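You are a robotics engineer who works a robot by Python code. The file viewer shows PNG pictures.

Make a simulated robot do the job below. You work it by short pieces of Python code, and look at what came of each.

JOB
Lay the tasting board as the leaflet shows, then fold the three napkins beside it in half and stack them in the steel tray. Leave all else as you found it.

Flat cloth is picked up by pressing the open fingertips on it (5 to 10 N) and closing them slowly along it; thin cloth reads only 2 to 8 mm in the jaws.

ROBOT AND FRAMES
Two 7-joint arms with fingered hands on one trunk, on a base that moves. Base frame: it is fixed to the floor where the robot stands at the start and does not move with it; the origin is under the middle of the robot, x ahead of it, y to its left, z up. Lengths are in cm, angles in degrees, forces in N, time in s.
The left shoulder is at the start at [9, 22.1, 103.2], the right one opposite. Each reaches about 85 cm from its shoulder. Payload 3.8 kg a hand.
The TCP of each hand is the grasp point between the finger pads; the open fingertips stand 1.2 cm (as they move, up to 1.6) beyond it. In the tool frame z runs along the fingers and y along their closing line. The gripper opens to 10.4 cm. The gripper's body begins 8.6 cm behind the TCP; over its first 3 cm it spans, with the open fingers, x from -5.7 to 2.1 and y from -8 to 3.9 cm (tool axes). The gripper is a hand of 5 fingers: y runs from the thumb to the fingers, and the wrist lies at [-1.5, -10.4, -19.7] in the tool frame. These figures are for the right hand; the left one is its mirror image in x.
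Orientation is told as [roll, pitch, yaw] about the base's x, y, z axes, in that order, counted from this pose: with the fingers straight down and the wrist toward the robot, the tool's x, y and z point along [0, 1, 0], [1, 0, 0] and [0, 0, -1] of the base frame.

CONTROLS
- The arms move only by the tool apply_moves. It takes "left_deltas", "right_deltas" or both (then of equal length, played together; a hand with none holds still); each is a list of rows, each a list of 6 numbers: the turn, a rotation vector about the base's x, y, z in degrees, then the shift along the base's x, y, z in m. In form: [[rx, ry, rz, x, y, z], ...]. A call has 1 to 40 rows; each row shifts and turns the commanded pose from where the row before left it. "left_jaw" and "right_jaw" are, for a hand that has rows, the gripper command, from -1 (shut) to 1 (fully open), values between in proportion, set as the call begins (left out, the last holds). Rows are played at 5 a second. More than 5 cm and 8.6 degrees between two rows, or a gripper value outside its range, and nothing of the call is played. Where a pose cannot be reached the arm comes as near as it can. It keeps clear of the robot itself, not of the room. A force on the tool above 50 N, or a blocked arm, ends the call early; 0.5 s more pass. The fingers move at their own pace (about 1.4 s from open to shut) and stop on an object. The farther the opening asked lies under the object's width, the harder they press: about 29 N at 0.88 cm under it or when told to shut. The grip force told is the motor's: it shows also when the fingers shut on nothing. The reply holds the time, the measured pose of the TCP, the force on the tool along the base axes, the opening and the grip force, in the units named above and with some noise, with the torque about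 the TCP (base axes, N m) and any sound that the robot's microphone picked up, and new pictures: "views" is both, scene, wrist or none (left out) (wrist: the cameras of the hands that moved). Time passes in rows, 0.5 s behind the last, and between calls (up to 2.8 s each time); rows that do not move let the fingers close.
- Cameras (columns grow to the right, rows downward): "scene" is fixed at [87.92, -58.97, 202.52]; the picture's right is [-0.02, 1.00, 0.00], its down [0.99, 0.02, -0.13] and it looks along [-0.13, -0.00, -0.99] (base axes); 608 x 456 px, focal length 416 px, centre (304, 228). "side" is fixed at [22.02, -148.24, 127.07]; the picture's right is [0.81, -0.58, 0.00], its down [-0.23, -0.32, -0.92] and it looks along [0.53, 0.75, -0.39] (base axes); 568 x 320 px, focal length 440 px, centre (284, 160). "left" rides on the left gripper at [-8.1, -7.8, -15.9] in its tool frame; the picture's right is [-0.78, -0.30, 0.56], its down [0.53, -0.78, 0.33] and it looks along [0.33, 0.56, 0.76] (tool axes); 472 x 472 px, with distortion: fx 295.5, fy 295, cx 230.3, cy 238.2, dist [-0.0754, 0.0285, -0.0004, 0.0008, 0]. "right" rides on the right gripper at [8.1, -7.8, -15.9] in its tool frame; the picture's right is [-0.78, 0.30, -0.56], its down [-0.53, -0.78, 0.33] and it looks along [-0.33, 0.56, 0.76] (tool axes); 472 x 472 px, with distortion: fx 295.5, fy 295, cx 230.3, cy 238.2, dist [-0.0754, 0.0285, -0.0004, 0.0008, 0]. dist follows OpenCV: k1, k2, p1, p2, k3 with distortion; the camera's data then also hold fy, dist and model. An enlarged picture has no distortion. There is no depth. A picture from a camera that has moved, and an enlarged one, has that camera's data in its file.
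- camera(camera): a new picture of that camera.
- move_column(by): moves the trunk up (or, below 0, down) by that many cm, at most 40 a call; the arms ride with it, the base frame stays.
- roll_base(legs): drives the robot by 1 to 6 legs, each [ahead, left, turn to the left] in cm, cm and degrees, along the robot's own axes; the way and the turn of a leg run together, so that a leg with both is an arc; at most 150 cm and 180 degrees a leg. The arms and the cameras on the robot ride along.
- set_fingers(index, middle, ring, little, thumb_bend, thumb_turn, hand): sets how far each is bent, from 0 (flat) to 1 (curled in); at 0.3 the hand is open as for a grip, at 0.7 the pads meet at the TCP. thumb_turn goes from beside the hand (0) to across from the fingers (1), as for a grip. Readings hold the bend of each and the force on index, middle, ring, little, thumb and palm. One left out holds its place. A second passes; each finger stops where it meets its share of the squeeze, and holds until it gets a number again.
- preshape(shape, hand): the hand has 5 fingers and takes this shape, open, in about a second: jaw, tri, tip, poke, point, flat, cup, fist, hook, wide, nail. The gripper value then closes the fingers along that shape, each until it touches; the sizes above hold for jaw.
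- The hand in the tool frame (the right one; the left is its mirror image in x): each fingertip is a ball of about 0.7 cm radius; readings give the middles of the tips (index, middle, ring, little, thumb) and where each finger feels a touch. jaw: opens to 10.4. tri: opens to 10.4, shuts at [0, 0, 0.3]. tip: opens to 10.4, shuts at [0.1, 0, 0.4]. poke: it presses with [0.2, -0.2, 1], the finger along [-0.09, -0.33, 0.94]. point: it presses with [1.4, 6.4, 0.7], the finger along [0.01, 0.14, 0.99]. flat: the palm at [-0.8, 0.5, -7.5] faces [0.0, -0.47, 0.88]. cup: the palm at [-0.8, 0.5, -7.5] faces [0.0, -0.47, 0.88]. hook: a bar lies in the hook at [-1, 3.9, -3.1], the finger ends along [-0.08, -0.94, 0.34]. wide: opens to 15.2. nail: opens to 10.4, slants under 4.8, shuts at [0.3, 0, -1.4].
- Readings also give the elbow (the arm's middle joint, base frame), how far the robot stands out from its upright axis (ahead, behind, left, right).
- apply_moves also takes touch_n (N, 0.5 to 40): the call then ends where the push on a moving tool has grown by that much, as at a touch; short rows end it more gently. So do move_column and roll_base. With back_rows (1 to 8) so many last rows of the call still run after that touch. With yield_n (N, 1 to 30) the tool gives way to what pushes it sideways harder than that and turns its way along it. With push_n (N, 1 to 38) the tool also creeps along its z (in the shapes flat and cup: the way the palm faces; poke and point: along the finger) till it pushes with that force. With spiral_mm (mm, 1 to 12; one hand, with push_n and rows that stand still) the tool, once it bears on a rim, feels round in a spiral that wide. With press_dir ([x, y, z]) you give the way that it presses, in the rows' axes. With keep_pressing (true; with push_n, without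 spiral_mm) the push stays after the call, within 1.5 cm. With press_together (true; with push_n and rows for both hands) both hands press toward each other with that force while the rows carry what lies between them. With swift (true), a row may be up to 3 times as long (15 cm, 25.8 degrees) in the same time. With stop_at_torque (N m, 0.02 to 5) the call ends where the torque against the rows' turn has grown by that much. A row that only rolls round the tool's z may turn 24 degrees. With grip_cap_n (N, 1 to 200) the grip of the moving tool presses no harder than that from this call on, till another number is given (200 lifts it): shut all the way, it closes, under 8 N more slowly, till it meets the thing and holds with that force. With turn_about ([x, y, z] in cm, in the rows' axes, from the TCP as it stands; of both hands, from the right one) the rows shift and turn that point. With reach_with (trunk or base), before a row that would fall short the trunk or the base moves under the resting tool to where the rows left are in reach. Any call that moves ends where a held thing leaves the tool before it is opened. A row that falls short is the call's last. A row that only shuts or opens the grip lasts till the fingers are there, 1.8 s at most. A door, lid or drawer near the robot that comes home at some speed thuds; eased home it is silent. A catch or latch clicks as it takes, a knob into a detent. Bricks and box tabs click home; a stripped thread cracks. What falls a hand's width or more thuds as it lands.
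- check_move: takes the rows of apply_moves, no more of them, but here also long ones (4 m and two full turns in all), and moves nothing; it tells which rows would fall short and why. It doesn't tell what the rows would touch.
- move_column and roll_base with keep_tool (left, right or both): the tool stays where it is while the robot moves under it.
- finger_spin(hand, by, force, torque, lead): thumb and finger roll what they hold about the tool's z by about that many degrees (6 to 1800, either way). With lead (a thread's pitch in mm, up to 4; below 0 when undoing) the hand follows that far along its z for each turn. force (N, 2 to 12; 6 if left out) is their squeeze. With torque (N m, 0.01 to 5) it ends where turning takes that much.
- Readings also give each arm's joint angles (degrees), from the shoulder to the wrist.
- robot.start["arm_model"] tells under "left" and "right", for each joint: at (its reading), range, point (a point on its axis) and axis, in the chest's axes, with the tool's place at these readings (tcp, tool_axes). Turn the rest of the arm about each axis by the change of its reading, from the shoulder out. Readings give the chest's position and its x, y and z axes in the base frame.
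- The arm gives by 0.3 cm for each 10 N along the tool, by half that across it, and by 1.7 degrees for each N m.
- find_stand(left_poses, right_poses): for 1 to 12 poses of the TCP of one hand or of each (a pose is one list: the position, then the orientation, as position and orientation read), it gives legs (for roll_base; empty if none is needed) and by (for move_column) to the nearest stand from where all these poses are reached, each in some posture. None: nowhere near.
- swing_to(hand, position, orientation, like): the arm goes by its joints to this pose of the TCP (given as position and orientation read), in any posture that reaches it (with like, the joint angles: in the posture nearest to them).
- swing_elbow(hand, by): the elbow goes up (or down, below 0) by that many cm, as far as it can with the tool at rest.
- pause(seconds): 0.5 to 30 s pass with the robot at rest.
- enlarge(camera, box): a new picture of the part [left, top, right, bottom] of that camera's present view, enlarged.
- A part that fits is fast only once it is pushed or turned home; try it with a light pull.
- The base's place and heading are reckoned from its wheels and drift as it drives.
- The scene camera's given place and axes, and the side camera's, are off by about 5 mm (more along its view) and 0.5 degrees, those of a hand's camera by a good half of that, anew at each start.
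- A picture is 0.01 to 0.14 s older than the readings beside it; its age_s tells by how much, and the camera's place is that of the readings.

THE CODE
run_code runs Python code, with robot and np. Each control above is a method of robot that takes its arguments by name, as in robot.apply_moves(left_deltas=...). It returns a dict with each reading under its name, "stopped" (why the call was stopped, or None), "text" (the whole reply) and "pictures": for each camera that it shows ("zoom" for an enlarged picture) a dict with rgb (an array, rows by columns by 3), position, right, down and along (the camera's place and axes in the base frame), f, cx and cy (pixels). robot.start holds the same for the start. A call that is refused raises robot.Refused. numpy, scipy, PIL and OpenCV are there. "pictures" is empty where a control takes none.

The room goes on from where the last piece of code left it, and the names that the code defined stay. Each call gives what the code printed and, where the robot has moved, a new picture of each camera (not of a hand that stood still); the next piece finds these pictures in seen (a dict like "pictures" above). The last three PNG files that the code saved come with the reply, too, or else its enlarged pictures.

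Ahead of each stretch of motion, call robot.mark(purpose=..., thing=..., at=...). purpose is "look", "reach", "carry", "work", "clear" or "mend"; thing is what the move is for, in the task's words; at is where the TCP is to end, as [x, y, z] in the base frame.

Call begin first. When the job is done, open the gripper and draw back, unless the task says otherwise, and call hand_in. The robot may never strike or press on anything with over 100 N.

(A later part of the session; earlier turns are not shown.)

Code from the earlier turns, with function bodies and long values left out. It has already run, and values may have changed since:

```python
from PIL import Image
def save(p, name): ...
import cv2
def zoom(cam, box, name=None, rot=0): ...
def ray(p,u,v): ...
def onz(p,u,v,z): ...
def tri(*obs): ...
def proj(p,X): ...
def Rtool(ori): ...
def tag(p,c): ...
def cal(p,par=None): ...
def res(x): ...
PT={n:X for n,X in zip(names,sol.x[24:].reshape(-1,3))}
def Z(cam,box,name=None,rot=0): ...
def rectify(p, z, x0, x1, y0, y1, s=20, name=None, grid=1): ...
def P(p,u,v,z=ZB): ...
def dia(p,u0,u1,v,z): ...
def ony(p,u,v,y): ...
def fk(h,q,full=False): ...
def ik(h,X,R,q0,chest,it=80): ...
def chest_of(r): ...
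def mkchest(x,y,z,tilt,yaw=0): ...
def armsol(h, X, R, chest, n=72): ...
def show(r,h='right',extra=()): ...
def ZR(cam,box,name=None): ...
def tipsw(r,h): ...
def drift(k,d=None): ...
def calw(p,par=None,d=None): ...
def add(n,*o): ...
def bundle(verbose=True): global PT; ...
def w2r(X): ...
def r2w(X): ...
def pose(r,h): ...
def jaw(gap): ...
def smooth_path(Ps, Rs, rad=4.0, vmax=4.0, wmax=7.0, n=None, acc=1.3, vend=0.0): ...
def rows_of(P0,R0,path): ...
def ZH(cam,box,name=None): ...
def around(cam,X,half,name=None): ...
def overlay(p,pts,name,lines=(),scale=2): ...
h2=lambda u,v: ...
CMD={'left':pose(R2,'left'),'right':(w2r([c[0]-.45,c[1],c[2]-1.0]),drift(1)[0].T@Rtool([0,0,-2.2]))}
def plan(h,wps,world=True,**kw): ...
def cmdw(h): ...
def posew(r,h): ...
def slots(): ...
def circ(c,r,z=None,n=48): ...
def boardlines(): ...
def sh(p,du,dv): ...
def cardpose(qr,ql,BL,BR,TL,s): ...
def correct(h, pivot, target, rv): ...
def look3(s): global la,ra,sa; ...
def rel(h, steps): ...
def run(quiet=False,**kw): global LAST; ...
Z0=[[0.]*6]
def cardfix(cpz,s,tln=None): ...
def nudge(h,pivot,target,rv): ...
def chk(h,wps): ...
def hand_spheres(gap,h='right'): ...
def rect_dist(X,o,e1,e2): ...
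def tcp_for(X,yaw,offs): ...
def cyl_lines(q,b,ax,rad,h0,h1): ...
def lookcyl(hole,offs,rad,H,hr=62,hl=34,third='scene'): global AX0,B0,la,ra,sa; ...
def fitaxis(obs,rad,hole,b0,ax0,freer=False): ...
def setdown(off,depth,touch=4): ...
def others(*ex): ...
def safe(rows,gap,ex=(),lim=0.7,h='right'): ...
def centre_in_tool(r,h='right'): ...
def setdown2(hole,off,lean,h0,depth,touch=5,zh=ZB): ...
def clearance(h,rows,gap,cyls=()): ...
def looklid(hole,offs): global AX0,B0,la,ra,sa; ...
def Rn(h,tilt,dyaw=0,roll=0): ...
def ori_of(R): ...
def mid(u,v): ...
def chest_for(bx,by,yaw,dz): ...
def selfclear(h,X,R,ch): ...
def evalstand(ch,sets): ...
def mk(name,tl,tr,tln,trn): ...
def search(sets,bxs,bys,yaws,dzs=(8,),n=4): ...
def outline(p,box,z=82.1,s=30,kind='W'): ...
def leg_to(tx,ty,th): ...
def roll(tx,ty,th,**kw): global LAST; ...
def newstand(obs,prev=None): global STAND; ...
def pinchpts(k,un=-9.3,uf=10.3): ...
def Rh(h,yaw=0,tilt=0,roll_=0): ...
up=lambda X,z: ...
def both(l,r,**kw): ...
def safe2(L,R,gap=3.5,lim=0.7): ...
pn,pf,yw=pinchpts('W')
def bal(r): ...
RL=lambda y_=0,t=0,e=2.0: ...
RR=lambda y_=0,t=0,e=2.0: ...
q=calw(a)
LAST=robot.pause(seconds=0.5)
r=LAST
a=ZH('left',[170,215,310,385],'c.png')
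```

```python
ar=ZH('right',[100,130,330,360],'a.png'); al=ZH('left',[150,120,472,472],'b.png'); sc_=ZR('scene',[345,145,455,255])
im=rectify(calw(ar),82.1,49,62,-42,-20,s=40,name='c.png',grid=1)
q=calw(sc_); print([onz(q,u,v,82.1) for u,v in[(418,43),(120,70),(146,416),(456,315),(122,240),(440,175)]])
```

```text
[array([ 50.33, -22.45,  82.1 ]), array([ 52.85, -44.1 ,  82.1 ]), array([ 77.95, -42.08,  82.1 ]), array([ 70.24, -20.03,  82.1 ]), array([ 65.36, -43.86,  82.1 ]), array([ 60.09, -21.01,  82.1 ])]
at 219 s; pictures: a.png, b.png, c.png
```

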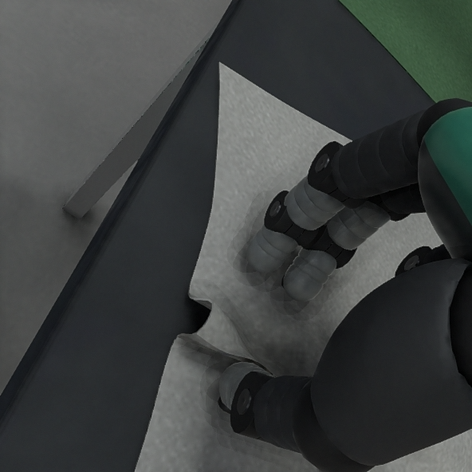

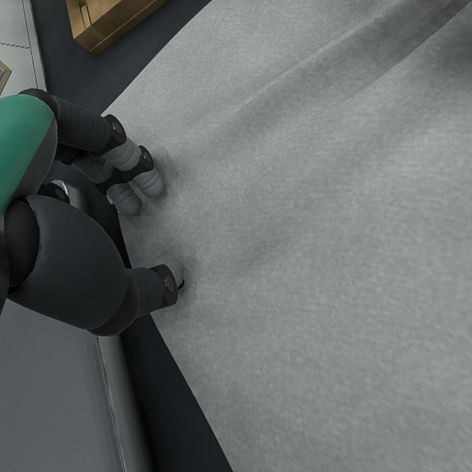

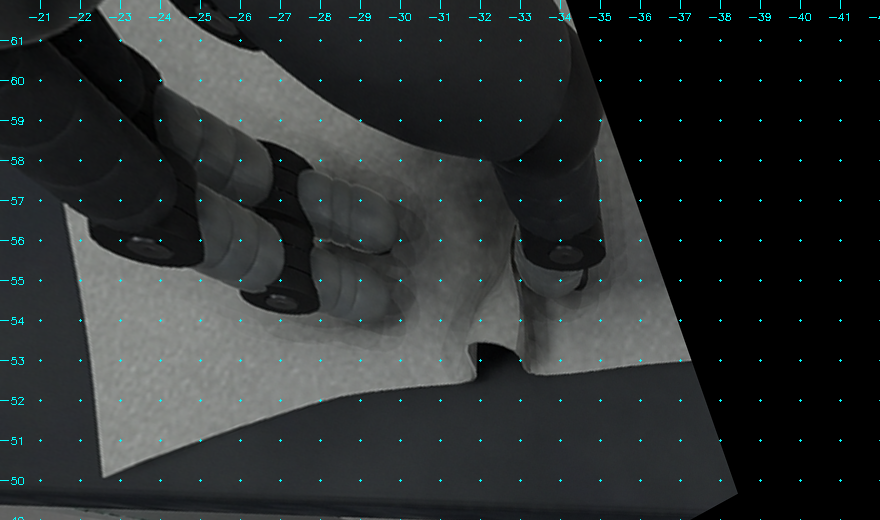

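```python
al=ZH('left',[0,0,472,472]); al2=ZH('left',[150,150,400,472])
im=rectify(calw(al2),82.1,62,81,-45,-18,s=36,grid=0).astype(float)
im=np.clip((im-85)*2.4+40,0,255).astype(np.uint8)
for x_ in range(63,81):
    for y_ in range(-44,-18): cv2.circle(im,(int((-18-y_)*36),int((81-x_)*36)),1,(0,255,255),-1)
for y_ in range(-44,-18,2): cv2.putText(im,str(y_),(int((-18-y_)*36)-12,14),0,.4,(0,255,255),1)
for x_ in range(64,81,2): cv2.putText(im,str(x_),(2,int((81-x_)*36)+4),0,.4,(0,255,255),1)
Image.fromarray(im).save('a.png')
sd=ZR('side',[150,112,230,157],'b.png'); q=calw(sd)
print(onz(calw(ZR('side',[120,112,230,162])),345,83,82.1))
```

```text
[ 75.28 -18.77  82.1 ]
at 219 s; pictures: a.png, b.png
```

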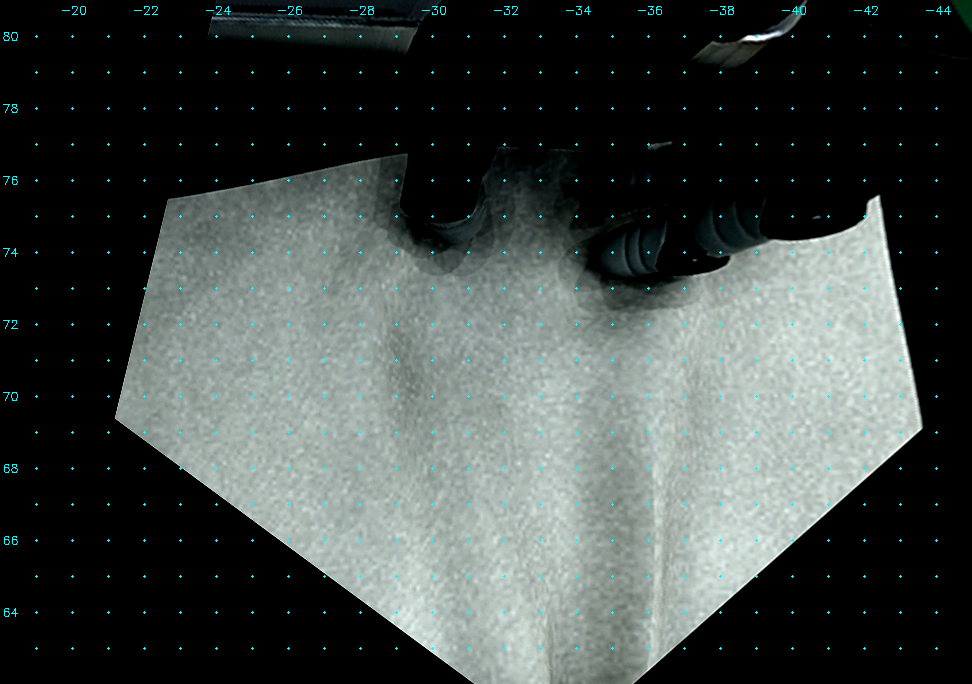

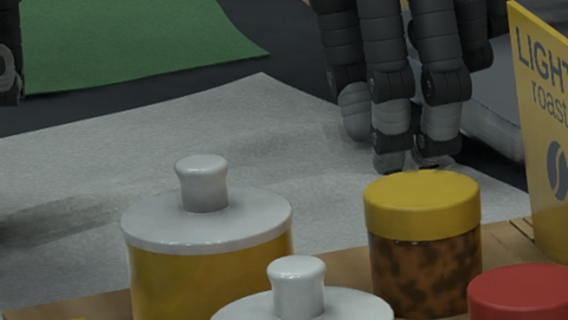

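```python
for h in CMD: CMD[h]=(pose(LAST,h)[0]-np.array([0,0,0.25]),CMD[h][1])
robot.mark(purpose='mend',thing='the white napkin',at=[55,-33,83.5])
PL=cmdw('left')[0]; PR=cmdw('right')[0]
L=plan('left',[(PL+[0,0,1.3],cmdw('left')[1]),(np.array([73.9,-29.2,84.3]),Rh('left',4,0,0.3))],n=4,rad=0.3)
R_=plan('right',[(PR+[0,0,.45],cmdw('right')[1]),(np.array([55.0,-32.4,83.45]),cmdw('right')[1])],n=4,rad=0.1)
r=run(left_deltas=L,right_deltas=R_)
a=ZH('right',[100,130,330,360],'a.png')
r=run(right_deltas=rel('right',[[0,-.3,0],[0,-.25,0]])+Z0*3,right_jaw=-1,grip_cap_n=15); print(r['right_fingertips'],r.get('right_touch'))
a=ZH('right',[130,190,300,360],'b.png')
LAST=robot.set_fingers(hand='left',index=0.41,middle=0.41,thumb_bend=0.7); print(LAST['left_fingertips'],LAST['left_bend'])
a=ZR('scene',[345,145,455,255],'c.png')
```

```text
left t 219.4 world [ 74.56 -32.58  83.16] cmd [ 74.56 -32.58  83.16] ori [0.5, -0.2, -92.8] F [-0.9, 0.1, 2.2]  gap 3.17 grip 0.0 [0.1, 0.1, 0.0, 0.0, 0.0, 0.1] q [72.2, 9.3, -62.6, 66.0, 82.6, -71.0, -47.8] elbow [53.22, -0.6, 100.39]
right t 219.4 world [ 55.1  -31.78  83.24] cmd [ 55.1  -31.78  83.24] ori [-0.4, 0.1, 87.1] F [0.3, -0.6, 1.0]  gap 3.08 grip 0.1 [0.0, 0.0, 0.0, 0.0, 0.1, 0.1] q [61.8, 62.0, -69.0, 130.4, 84.1, -57.2, -26.7] elbow [40.14, -71.44, 103.81]
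STOP stopped in row 1 (left hand): the held thing left the tool; the commanded pose is now the measured one
right t 220.9 world [ 55.07 -32.41  83.45] cmd [ 55.1  -32.33  83.24] ori [-0.5, 0.1, 87.1] F [0.8, 0.3, 3.2] [0.45, 0.77, 2.07] gap 0.02 grip 3.2 [0.0, 0.1, 0.0, 0.0, 0.1, 0.0] q [61.6, 63.3, -68.6, 130.6, 85.2, -57.0, -28.0] elbow [39.54, -71.68, 104.0]
[[1.03, 0.35, 0.38], [-0.79, 0.38, 0.58], [-2.54, -0.68, -5.65], [-3.59, -0.78, -6.27], [0.09, -0.84, 0.42]] None
[[-0.61, 4.36, 0.41], [1.17, 4.21, 0.34], [2.57, -0.73, -5.57], [3.51, -0.84, -6.23], [-0.06, -0.75, 0.27]] [0.41, 0.43, 0.95, 0.96, 0.7, 1.0]
at 223 s; pictures: scene, right, left, side, a.png, b.png, c.png
```

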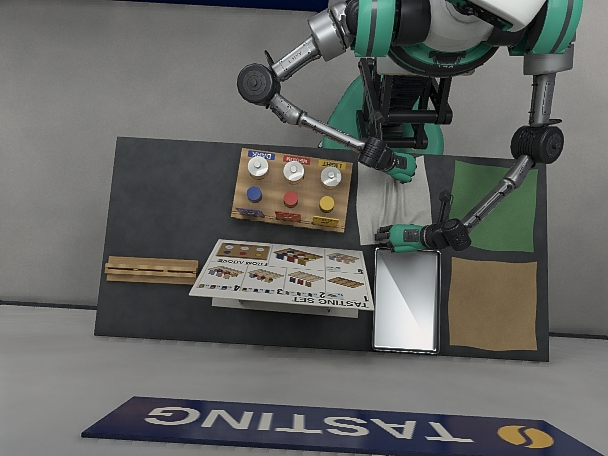

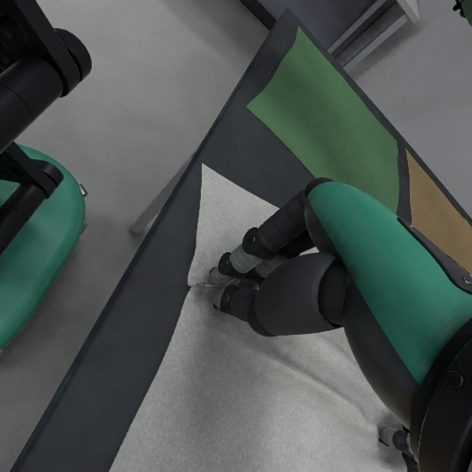

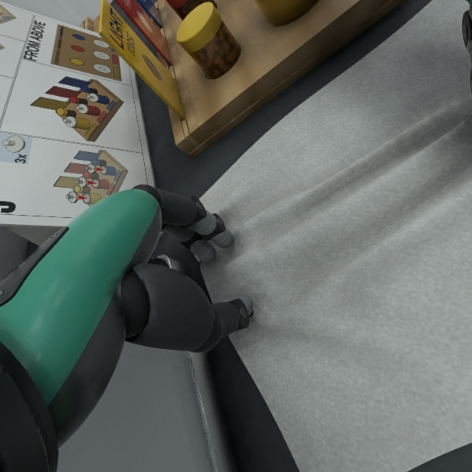

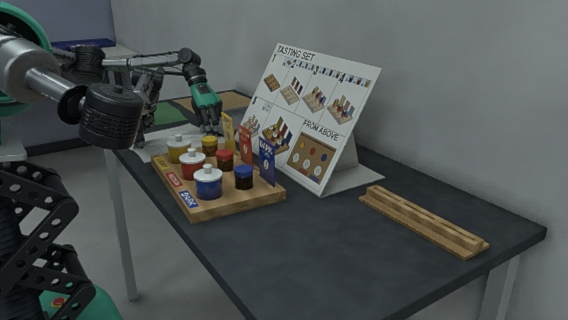

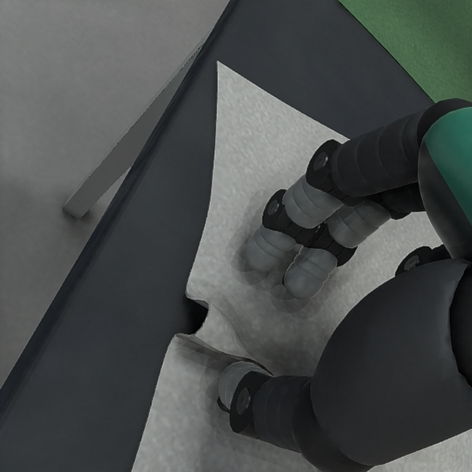

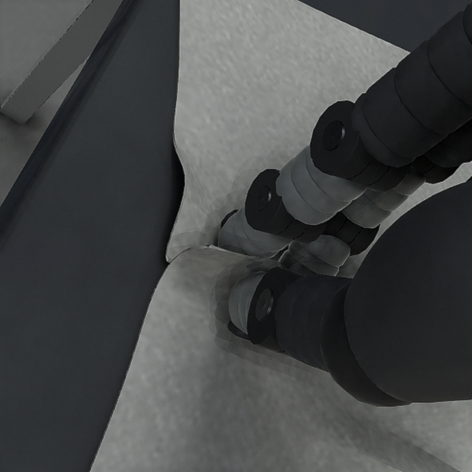

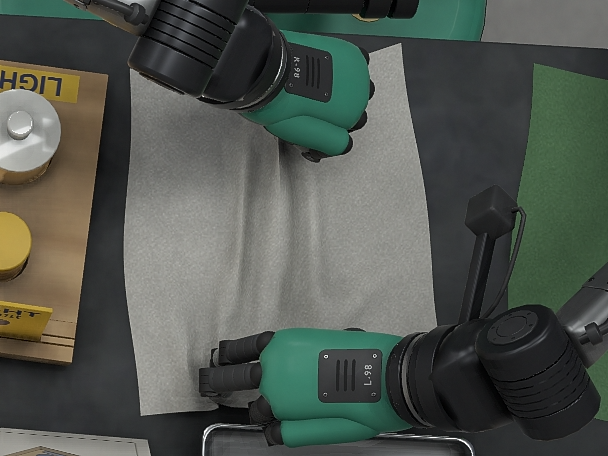

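```python
bal(LAST); print(LAST['right_grip_force'],LAST['right_fingertips'],LAST['right_finger_gap'],r2w(LAST['left_position']))
al2=ZH('left',[150,150,400,472],'b.png')
def grid_view(p,x0,x1,y0,y1,s,name,z=82.1,gain=1.8):
    im=rectify(calw(p),z,x0,x1,y0,y1,s=s,grid=0).astype(float); im=np.clip((im-20)*gain,0,255).astype(np.uint8)
    for x_ in range(x0+1,x1):
        for y_ in range(y0+1,y1): cv2.circle(im,(int((y1-y_)*s),int((x1-x_)*s)),1,(255,0,0),-1)
    for y_ in range(y0+1,y1,2): cv2.putText(im,str(y_),(int((y1-y_)*s)-12,14),0,.4,(0,255,255),1)
    for x_ in range(x0+1,x1,2): cv2.putText(im,str(x_),(2,int((x1-x_)*s)+4),0,.4,(0,255,255),1)
    Image.fromarray(im).save(name)
grid_view(ZH('left',[0,0,472,472]),58,81,-45,-17,34,'a.png',gain=1.5)
sd=ZR('side',[140,110,230,160],'c.png')
```

```text
left F [0.7 0.1 2.5] M [-0.06  0.02 -0.01] centre of push y -2.4
right F [0.8 0.5 3. ] M [-0.06  0.01 -0.01] centre of push y -2.2
15.1 [[0.93, 0.36, 0.45], [-1.01, 0.16, 0.36], [-2.55, -0.5, -6.43], [-3.75, -0.58, -7.06], [-0.04, -0.69, 0.4]] 0.02 [ 74.69 -32.61  83.2 ]
at 223 s; pictures: b.png, a.png, c.png
```

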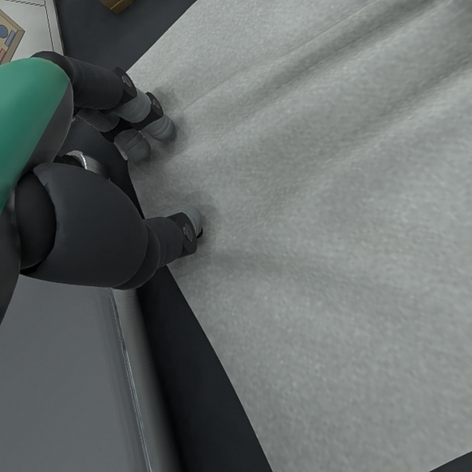

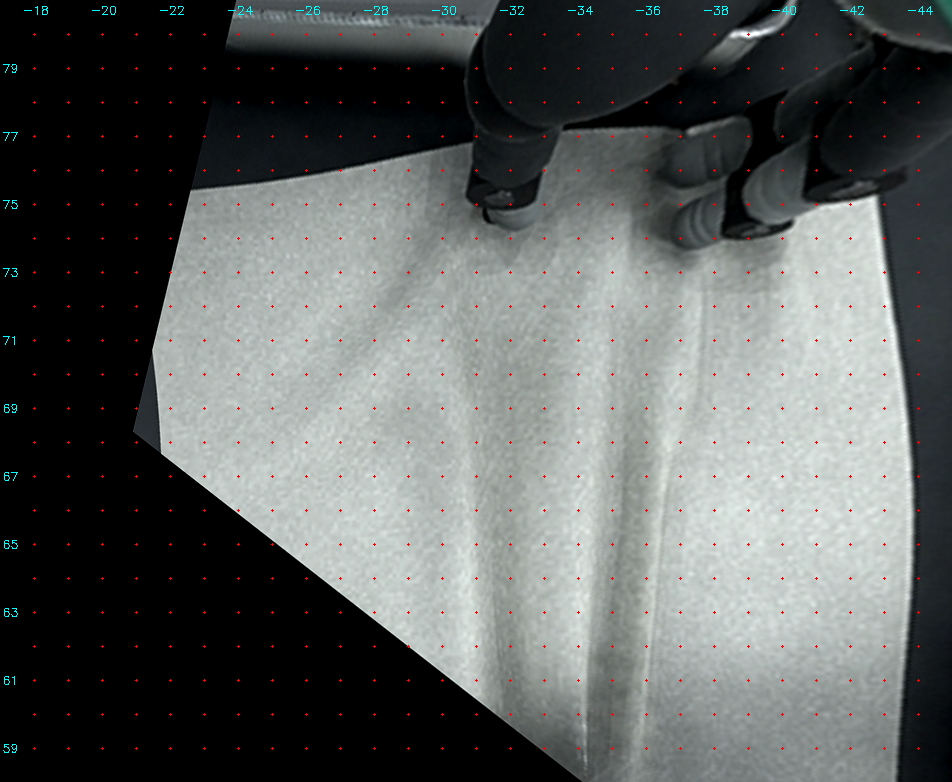

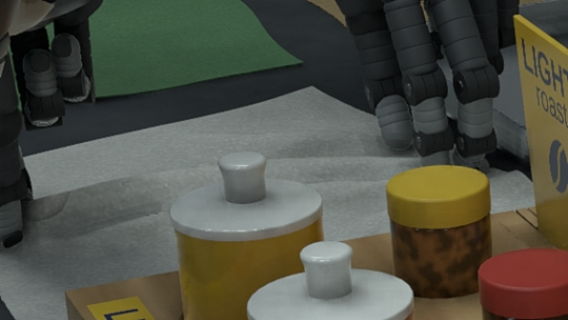

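```python
def go(h,wps,kw=None,**pk):
    # play a path; if the call ends at once on a false 'held thing' alarm, go on from there
    for i in range(2):
        r=run(**{h+'_deltas':plan(h,wps,**pk)},**(kw or {}))
        if not(r['stopped'] and 'held thing' in r['stopped'] and 'row 1 ' in r['stopped']): break
    return r
robot.mark(purpose='mend',thing='the white napkin',at=[74.2,-31.05,83.3])
Rl=Rh('left',2,0,0.3)
r=go('left',[(np.array([74.6,-32.5,84.6]),cmdw('left')[1]),(np.array([74.2,-31.05,84.6]),Rl)],n=4,rad=0.4); assert not r['stopped']
LAST=robot.set_fingers(hand='left',index=0.485,middle=0.495); print(LAST['left_fingertips'])
a=ZR('scene',[345,145,455,255],'c.png'); grid_view(ZH('left',[0,0,472,472]),58,81,-45,-17,34,'a.png',gain=1.5); sd=ZR('side',[140,110,230,160],'b.png')
```

```text
left t 223.7 world [ 74.52 -32.44  83.98] cmd [ 74.52 -32.44  83.98] ori [0.3, 0.0, -92.7] F [-0.4, 0.4, -0.5]  gap 3.76 grip 0.1 [0.0, 0.1, 0.0, 0.0, 0.0, 0.0] q [72.6, 9.6, -62.1, 66.9, 82.5, -71.7, -46.8] elbow [53.45, -0.51, 100.78]
STOP stopped in row 3 (left hand): the held thing left the tool; the commanded pose is now the measured one
Traceback (most recent call last):
  File "code100", line 10, in <module>
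    r=go('left',[(np.array([74.6,-32.5,84.6]),cmdw('left')[1]),(np.array([74.2,-31.05,84.6]),Rl)],n=4,rad=0.4); assert not r['stopped']
                                                                                                                       ^^^^^^^^^^^^^^^^
AssertionError
at 224 s; pictures: scene, left, side
```

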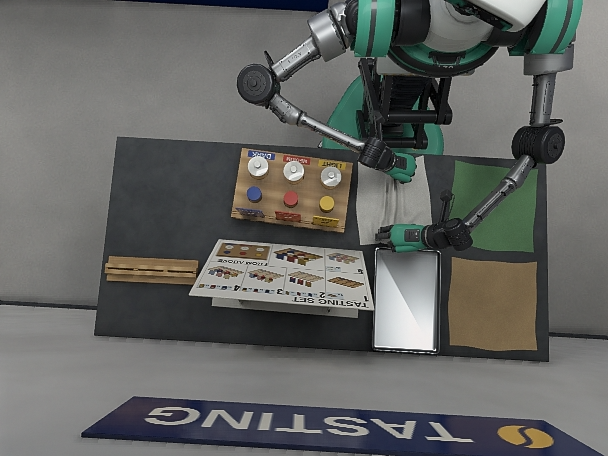

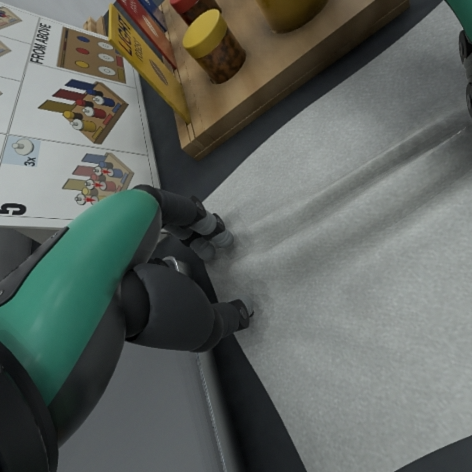

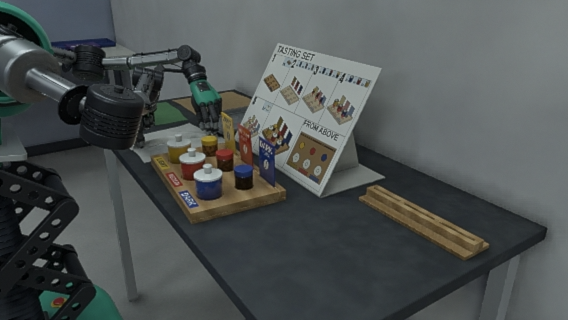

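```python
a=ZR('scene',[345,145,455,255],'c.png'); grid_view(ZH('left',[0,0,472,472]),58,81,-45,-17,34,'a.png',gain=1.5); sd=ZR('side',[140,110,230,160],'b.png')
print(LAST['left_fingertips'],LAST['left_shape'])
```

```text
[[-0.61, 4.36, 0.41], [1.12, 4.49, 0.36], [2.57, -0.73, -5.57], [3.51, -0.84, -6.23], [-0.06, -0.75, 0.27]] fingers
at 224 s; pictures: c.png, a.png, b.png
```

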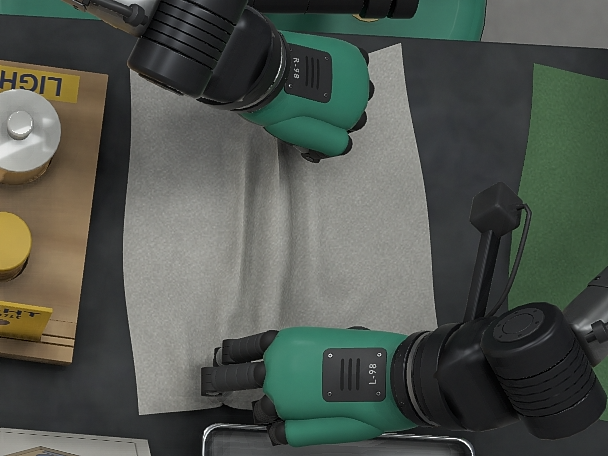

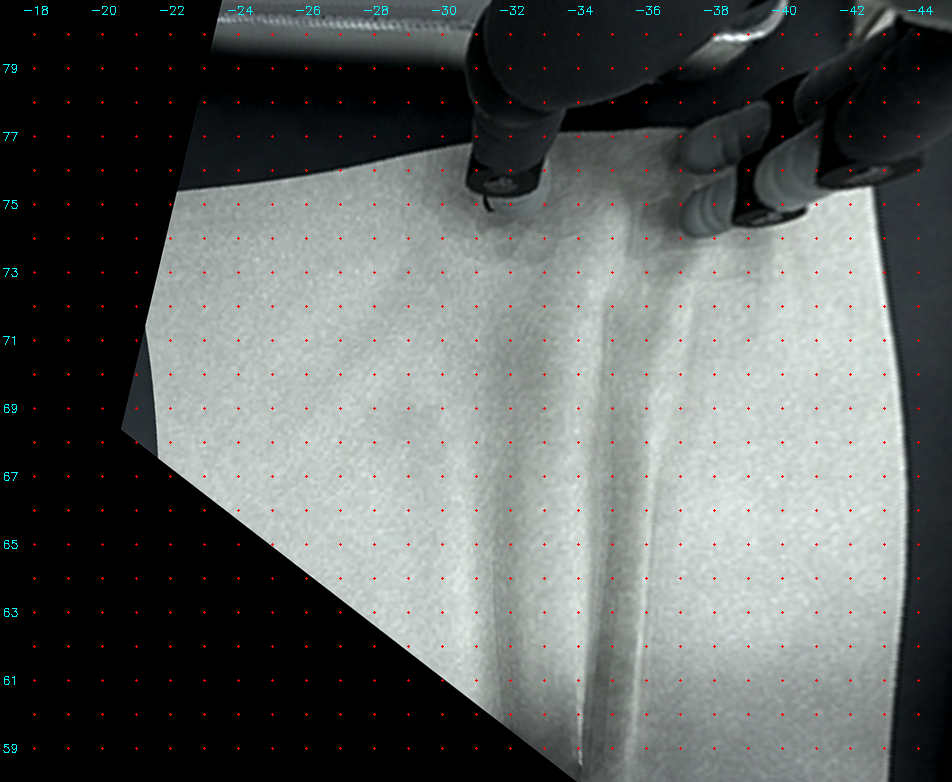

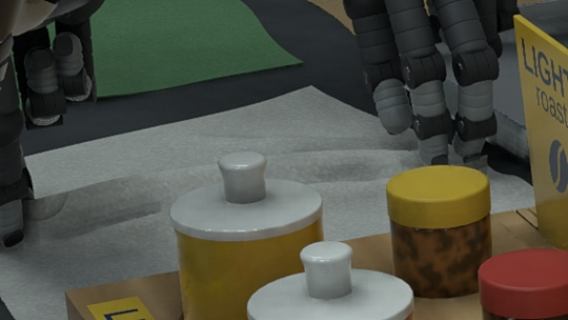

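```python
robot.mark(purpose='mend',thing='the white napkin',at=[74.4,-35.6,83.9])
r=go('left',[(np.array([74.4,-32.9,84.05]),Rh('left',0,0,8))],n=2); assert not r['stopped']
r=run(left_deltas=Z0*2+rel('left',[[-.1,-.5,0]]*5+[[0,-.3,0]]),push_n=4); bal(r)
a=ZR('scene',[345,145,455,255],'c.png'); grid_view(ZH('left',[0,0,472,472]),58,81,-47,-19,34,'a.png',gain=1.5)
```

```text
left t 224.9 world [ 74.49 -32.94  84.15] cmd [ 74.4  -32.9   84.05] ori [-0.1, 7.8, -90.9] F [0.1, 0.0, -0.1]  gap 3.78 grip 0.1 [0.0, 0.0, 0.0, 0.1, 0.1, 0.1] q [76.3, 5.8, -65.7, 64.0, 78.4, -75.4, -40.9] elbow [54.09, -2.42, 102.33]
left t 226.8 world [ 73.93 -35.59  83.78] cmd [ 73.93 -35.59  83.78] ori [0.1, 7.4, -90.9] F [0.7, 3.8, 5.0]  gap 3.33 grip 0.1 [0.0, 0.1, 0.1, 0.0, 0.0, 0.1] q [76.3, 1.8, -66.2, 61.0, 77.1, -74.1, -40.1] elbow [54.14, -4.62, 102.17]
left F [0.7 3.8 5. ] M [-0.18  0.    0.01] centre of push y -4.4
right F [0.3 0.1 1.5] M [-0.05  0.01  0.  ] centre of push y -3.4
at 227 s; pictures: scene, left, side, c.png, a.png
```

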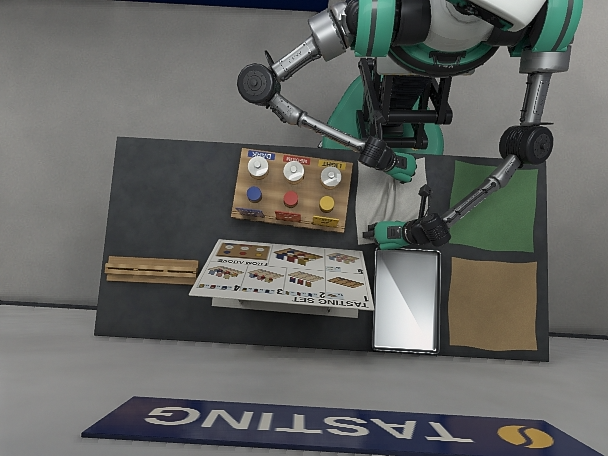

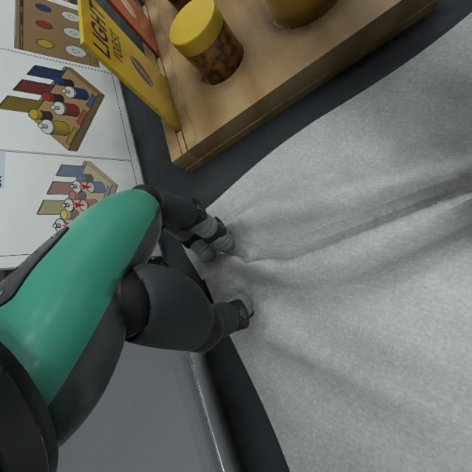

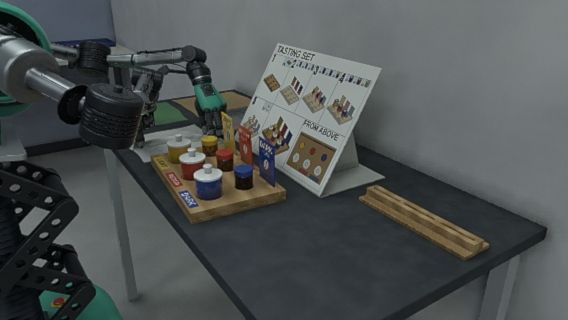

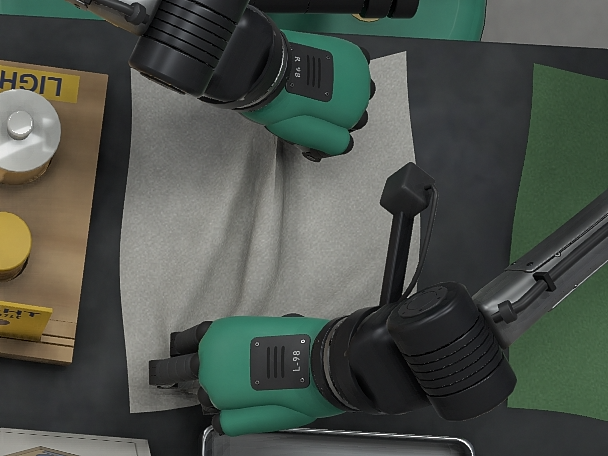

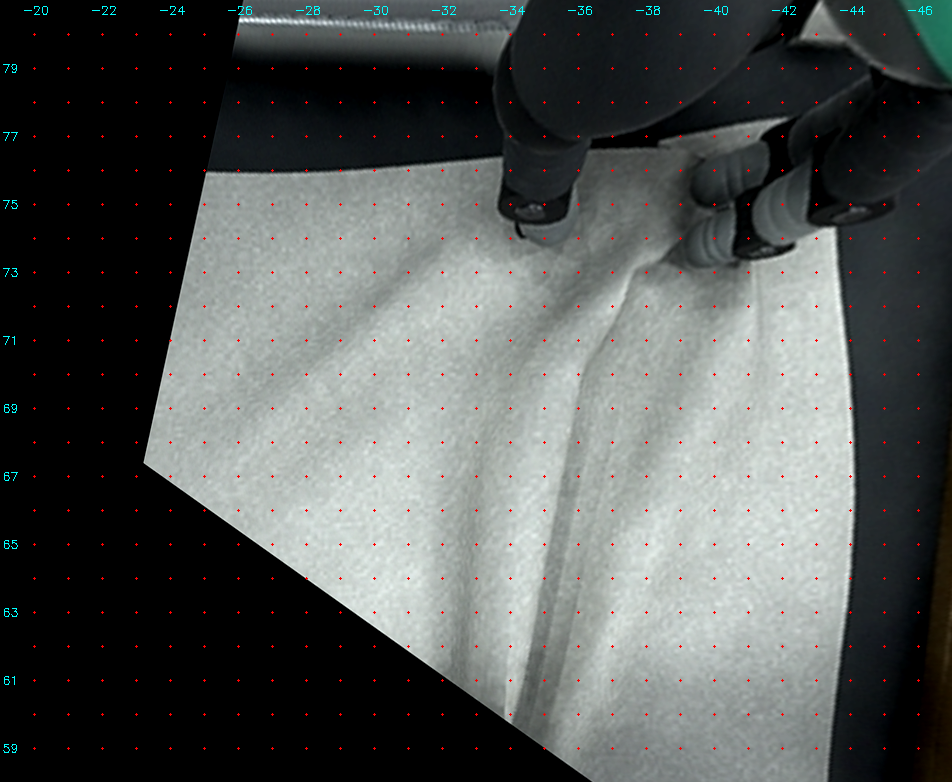

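```python
robot.mark(purpose='mend',thing='the white napkin',at=[74,-31.5,86.5])
for i in range(2):
    r=run(left_deltas=plan('left',[(np.array([73.9,-35.3,85.5]),cmdw('left')[1]),(np.array([74,-31.5,86.5]),Rh('left',0,0,0.3))],n=5,rad=0.8))
    if not r['stopped']: break
a=ZR('scene',[345,145,455,255],'c.png'); grid_view(ZH('left',[0,0,472,472]),58,81,-47,-19,34,'a.png',gain=1.5); sd=ZH('left',[150,170,330,350],'b.png')
```

```text
left t 228.3 world [ 73.98 -31.51  86.09] cmd [ 74.  -31.5  86.5] ori [-0.1, 0.3, -90.8] F [0.0, 0.8, -0.1]  gap 3.76 grip 0.0 [0.0, 0.0, 0.0, 0.0, 0.1, 0.0] q [72.6, 12.0, -60.4, 72.1, 81.4, -74.0, -42.1] elbow [53.31, 1.0, 100.9]
at 228 s; pictures: scene, left, side, c.png, a.png, b.png
```

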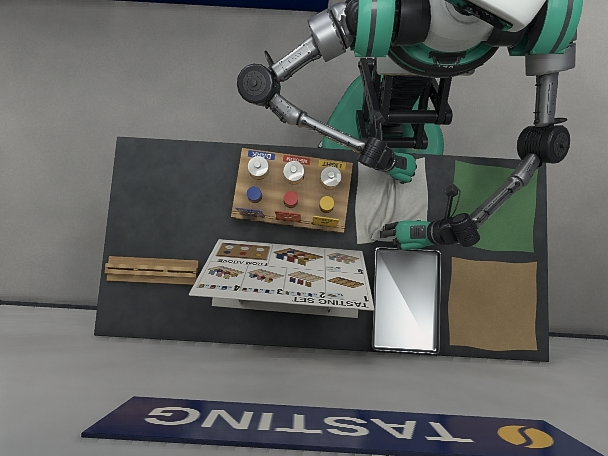

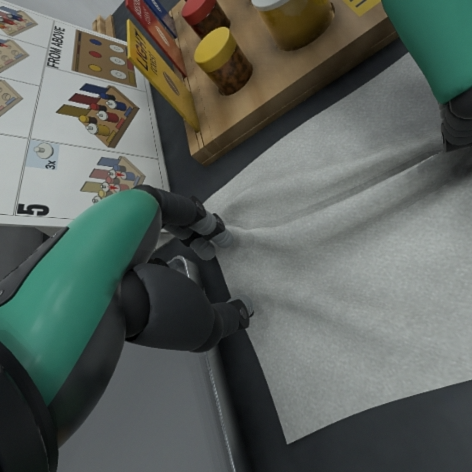

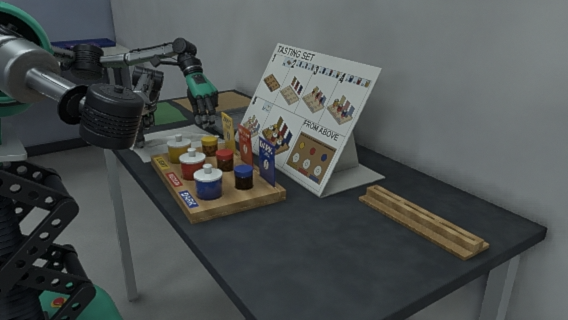

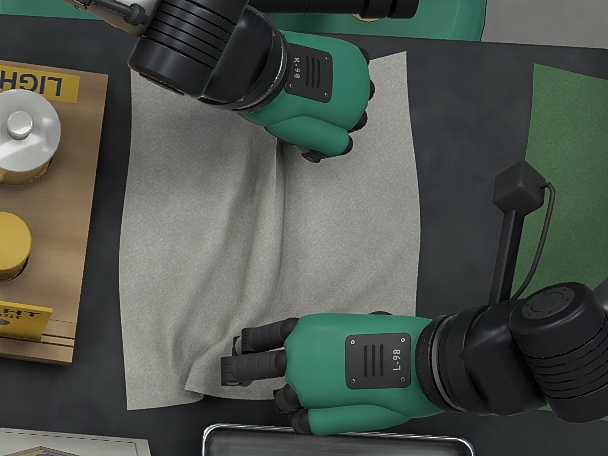

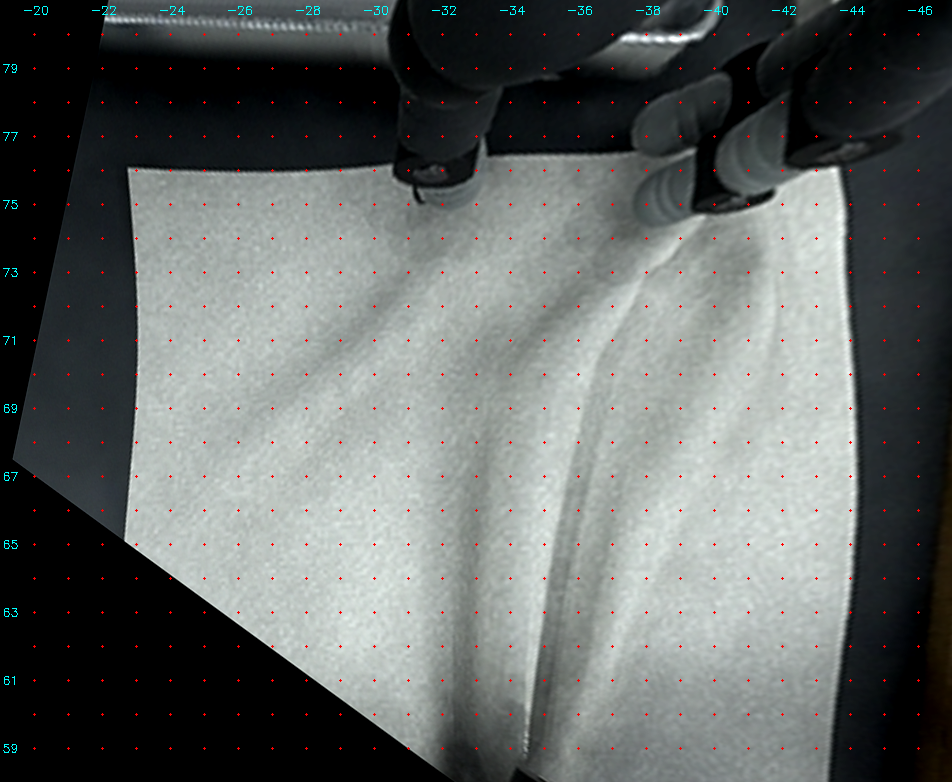

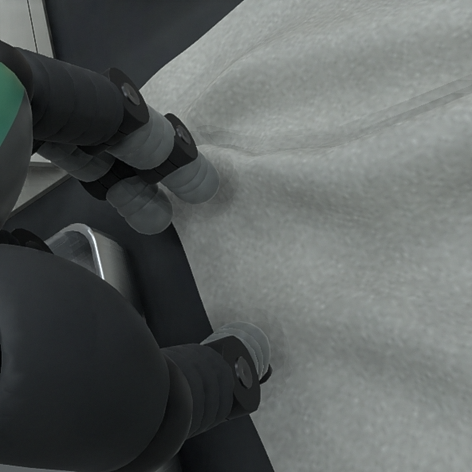

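```python
print(cmdw('left'),cmdw('right'))
ZR('scene',[345,145,455,255],'a1.png')
```

```text
(array([ 74. , -31.5,  86.5]), array([[ 1.  ,  0.  , -0.  ],
       [ 0.  , -1.  ,  0.01],
       [ 0.  , -0.01, -1.  ]])) (array([ 55.1 , -32.33,  83.24]), array([[-1.  ,  0.03,  0.01],
       [ 0.03,  1.  , -0.  ],
       [-0.01, -0.  , -1.  ]]))
at 228 s; pictures: a1.png
```

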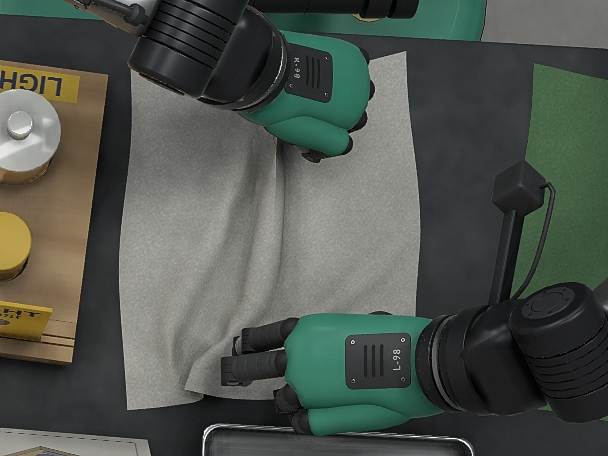

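```python
print(LAST['text'])
for c in ['scene','side','left','right']:
    p=robot.camera(camera=c)['pictures'][c]
    Image.fromarray(p['rgb']).save('cur_%s.png'%c)
im=np.zeros((472,944,3),np.uint8)
im[:,:472]=np.array(Image.open('cur_left.png')); im[:,472:]=np.array(Image.open('cur_right.png'))
Image.fromarray(im).save('hands.png')
Image.open('cur_scene.png').save('s.png'); Image.open('cur_side.png').save('sd.png')
```

```text
time: 228.3
left_position: [74.54, -32.49, 86.09]
left_orientation: [-0.1, 0.3, -90.8]
left_force: [0.0, 0.8, -0.1]
left_moment: [0.02, -0.03, -0.04]
left_finger_gap: 3.76
left_grip_force: 0.0
left_shape: fingers
left_bend: [0.41, 0.41, 0.95, 0.96, 0.7, 1.0]
left_finger forces: [0.0, 0.0, 0.0, 0.0, 0.1, 0.0]
left_fingertips: [[-0.59, 4.4, 0.39], [1.05, 4.52, 0.39], [2.57, -0.73, -5.57], [3.51, -0.84, -6.23], [-0.06, -0.75, 0.27]]
left_joint angles: [72.6, 12.0, -60.4, 72.1, 81.4, -74.0, -42.1]
left_elbow: [53.31, 1.0, 100.9]
right_position: [55.73, -33.09, 83.35]
right_orientation: [-0.4, 0.3, 87.1]
right_force: [0.0, 0.1, 2.8]
right_moment: [-0.02, 0.03, -0.01]
right_finger_gap: 0.02
right_grip_force: 15.0
right_shape: tri
right_bend: [0.69, 0.71, 1.0, 1.0, 0.7, 1.0]
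right_finger forces: [0.0, 0.0, 0.0, 0.1, 0.0, 0.0]
right_fingertips: [[0.93, 0.36, 0.45], [-1.01, 0.16, 0.36], [-2.48, -0.35, -6.5], [-3.75, -0.58, -7.06], [-0.04, -0.69, 0.4]]
right_joint angles: [61.7, 63.3, -68.5, 130.5, 85.3, -57.2, -28.0]
right_elbow: [39.54, -71.68, 104.0]
left joints allow a turn about the tool's z of: [50.0, -170.0]
trunk travel left (down, up): [-20.6, 25.1]
robot x, y, heading: [21.01, -24.82, 0.2]
stands out: [60.5, 32.7, 35.9, 53.9]
chest position: [22.76, -24.74, 113.18]
chest axes: [[0.9863, -0.0003, -0.1649], [0.0003, 1.0, 0.0], [0.1649, -0.0001, 0.9863]]
at 228 s; pictures: hands.png, s.png, sd.png
```

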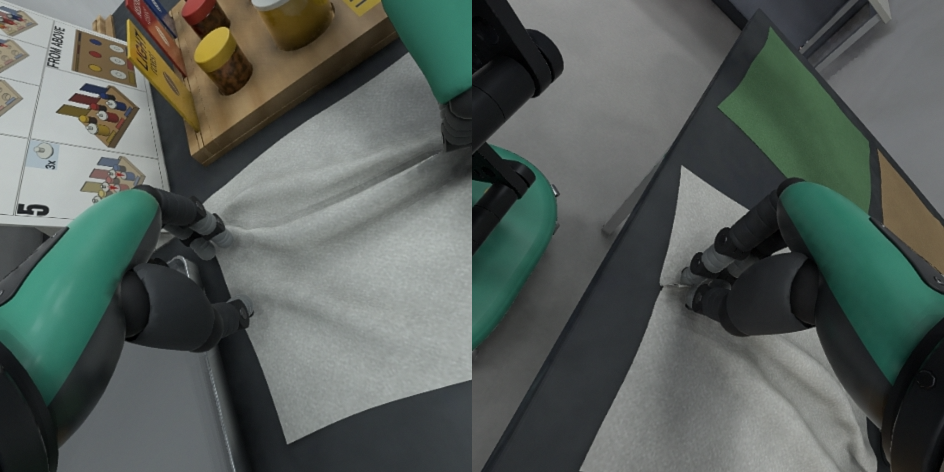

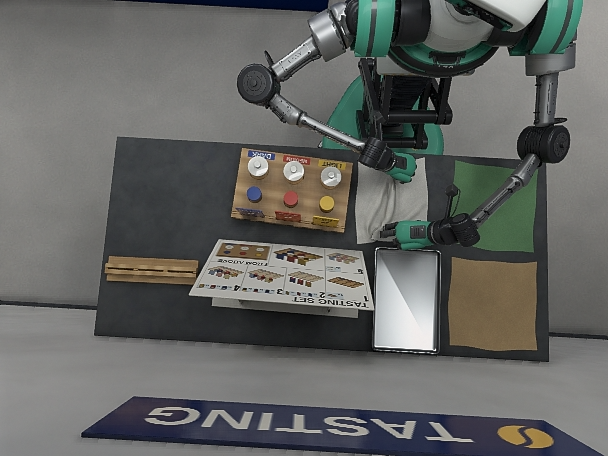

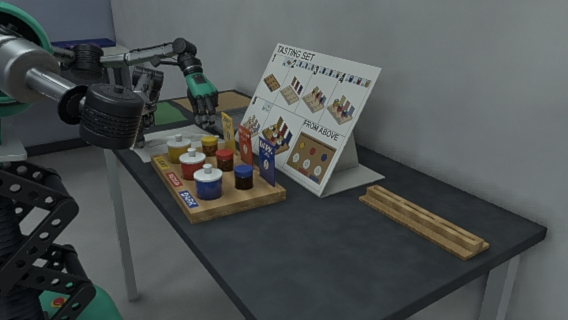

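```python
p=around('left',[73,-35,82.1],130,'a2.png')
grid_view(p,62,80,-46,-21,36,'g.png')
```

```text
at 228 s; pictures: a2.png, g.png
```

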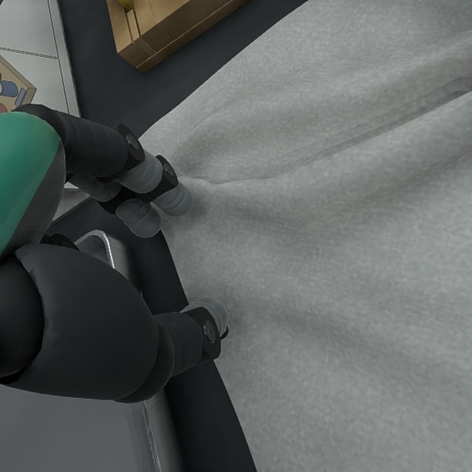

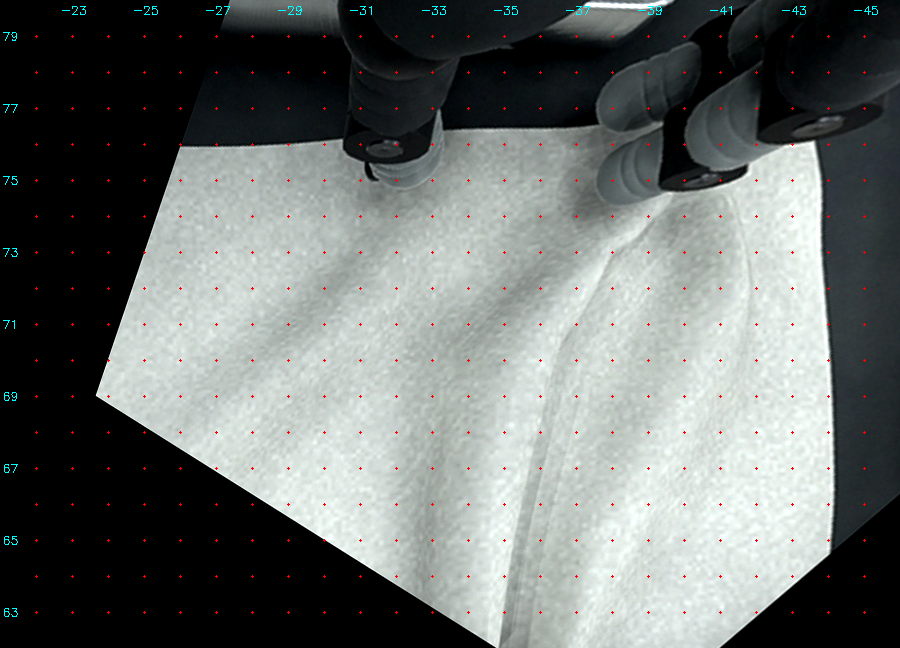

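```python
robot.mark(purpose='reach',thing='white napkin',at=[73.5,-33.9,83.2])
r=robot.set_fingers(hand='left',index=0.48,middle=0.49); LAST=r
print(r['left_fingertips'],r['left_bend'])
r=go('left',[((73.5,-33.9,85.2),Rh('left',0,0,0)),((73.5,-33.9,83.7),Rh('left',0,0,0))])
print(r['left_fingertips'])
r=run(left_deltas=rel('left',[[0,0,-0.15]]*7),touch_n=7)
bal(r); print(r['left_fingertips'],r['left_bend'])
```

```text
[[-0.6, 3.59, 0.41], [1.02, 3.44, 0.36], [2.57, -0.73, -5.57], [3.51, -0.84, -6.23], [-0.06, -0.75, 0.27]] [0.48, 0.49, 0.95, 0.96, 0.7, 1.0]
left t 230.5 world [ 73.55 -33.88  83.3 ] cmd [ 73.5 -33.9  83.7] ori [0.0, 0.0, -90.8] F [-0.2, 0.3, -0.8]  gap 2.87 grip 0.1 [0.0, 0.1, 0.1, 0.1, 0.2, 0.0] q [70.6, 8.8, -61.8, 69.2, 79.4, -70.9, -42.8] elbow [53.08, -0.76, 99.82]
[[-0.6, 3.59, 0.41], [1.02, 3.44, 0.36], [2.57, -0.73, -5.57], [3.51, -0.84, -6.23], [-0.06, -0.75, 0.27]]
left t 232.2 world [ 73.6  -34.08  83.23] cmd [ 73.5  -33.9   83.23] ori [0.0, -0.5, -91.1] F [0.3, 0.8, 1.4]  gap 2.61 grip 0.1 [0.1, 0.0, 0.1, 0.0, 0.0, 0.1] q [70.4, 8.5, -61.6, 68.5, 79.5, -70.6, -43.6] elbow [52.87, -0.93, 99.37]
STOP stopped in row 6 (left hand): the force on the tool changed by as much as was asked; the commanded pose now lies on the row's line, as far along as the tool got
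left F [0.3 0.8 1.4] M [-0.02  0.01  0.  ] centre of push y -2.1
right F [ 1.5 -1.1  1.9] M [-0.05 -0.02 -0.01] centre of push y -2.0
[[-0.6, 3.59, 0.41], [1.07, 3.35, 0.34], [2.57, -0.73, -5.57], [3.51, -0.84, -6.23], [-0.11, -0.5, 0.25]] [0.48, 0.49, 0.95, 0.96, 0.71, 1.0]
at 232 s; pictures: scene, left, side
```

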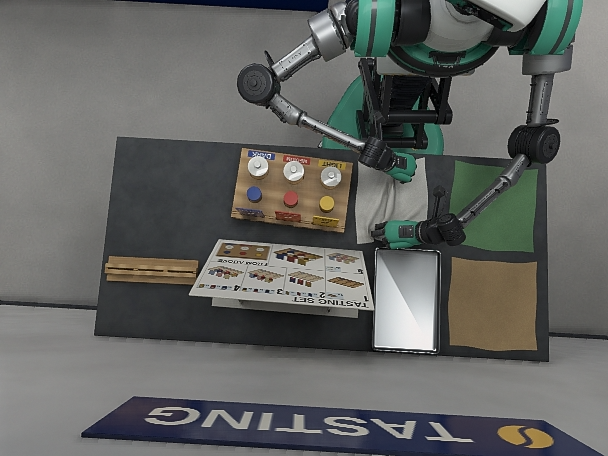

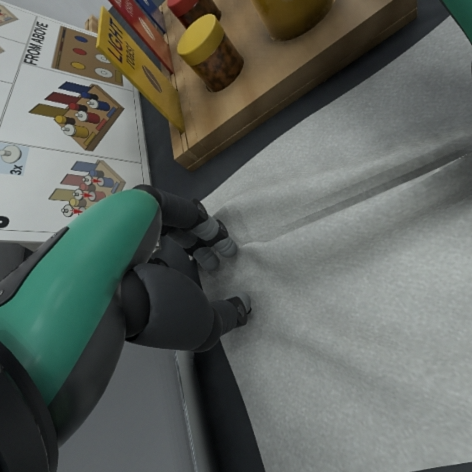

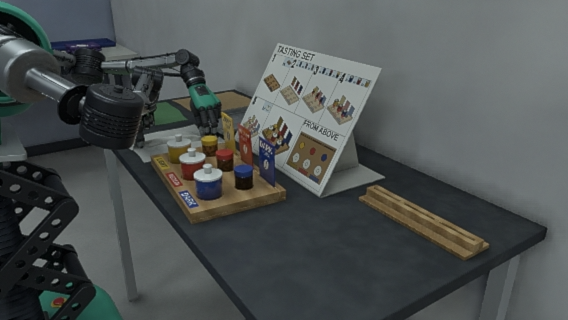

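```python
robot.mark(purpose='work',thing='white napkin',at=[73.5,-33.9,83.0])
r=run(left_deltas=rel('left',[[0,0,-0.15]]*2)+[Z0]*2)
bal(r); print(r['left_fingertips'],r['left_bend'])
```

```text
Traceback (most recent call last):
  File "code108", line 2, in <module>
    r=run(left_deltas=rel('left',[[0,0,-0.15]]*2)+[Z0]*2)
  File "code35", line 4, in run
    r=robot.apply_moves(**kw); LAST=r
Refused: a row must be a list of 6 entries
at 232 s; pictures: none, as the robot has not moved
```

```python
print(Z0)
ZZ=[0.,0.,0.,0.,0.,0.]
r=run(left_deltas=rel('left',[[0,0,-0.15]]*2)+[ZZ]*2)
bal(r); print(r['left_fingertips'],r['left_bend'])
```

```text
[[0.0, 0.0, 0.0, 0.0, 0.0, 0.0]]
left t 233.7 world [ 73.57 -34.12  83.18] cmd [ 73.5  -33.9   82.93] ori [0.1, -0.6, -91.0] F [0.0, 1.5, 7.9] [-0.04, 0.57, 7.57] gap 2.61 grip 0.7 [0.0, 0.1, 0.1, 0.1, 1.1, 0.1] q [70.3, 8.5, -61.6, 68.5, 79.4, -70.4, -43.6] elbow [52.88, -0.96, 99.44]
left F [0.  1.5 7.9] M [-0.2   0.08 -0.01] centre of push y -2.7
right F [ 1.4 -0.6  1.4] M [-0.02 -0.01 -0.01] centre of push y -1.0
[[-0.6, 3.59, 0.41], [1.08, 3.45, 0.31], [2.57, -0.73, -5.57], [3.51, -0.84, -6.23], [-0.11, -0.5, 0.25]] [0.48, 0.49, 0.95, 0.96, 0.73, 1.0]
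at 234 s; pictures: scene, side
```

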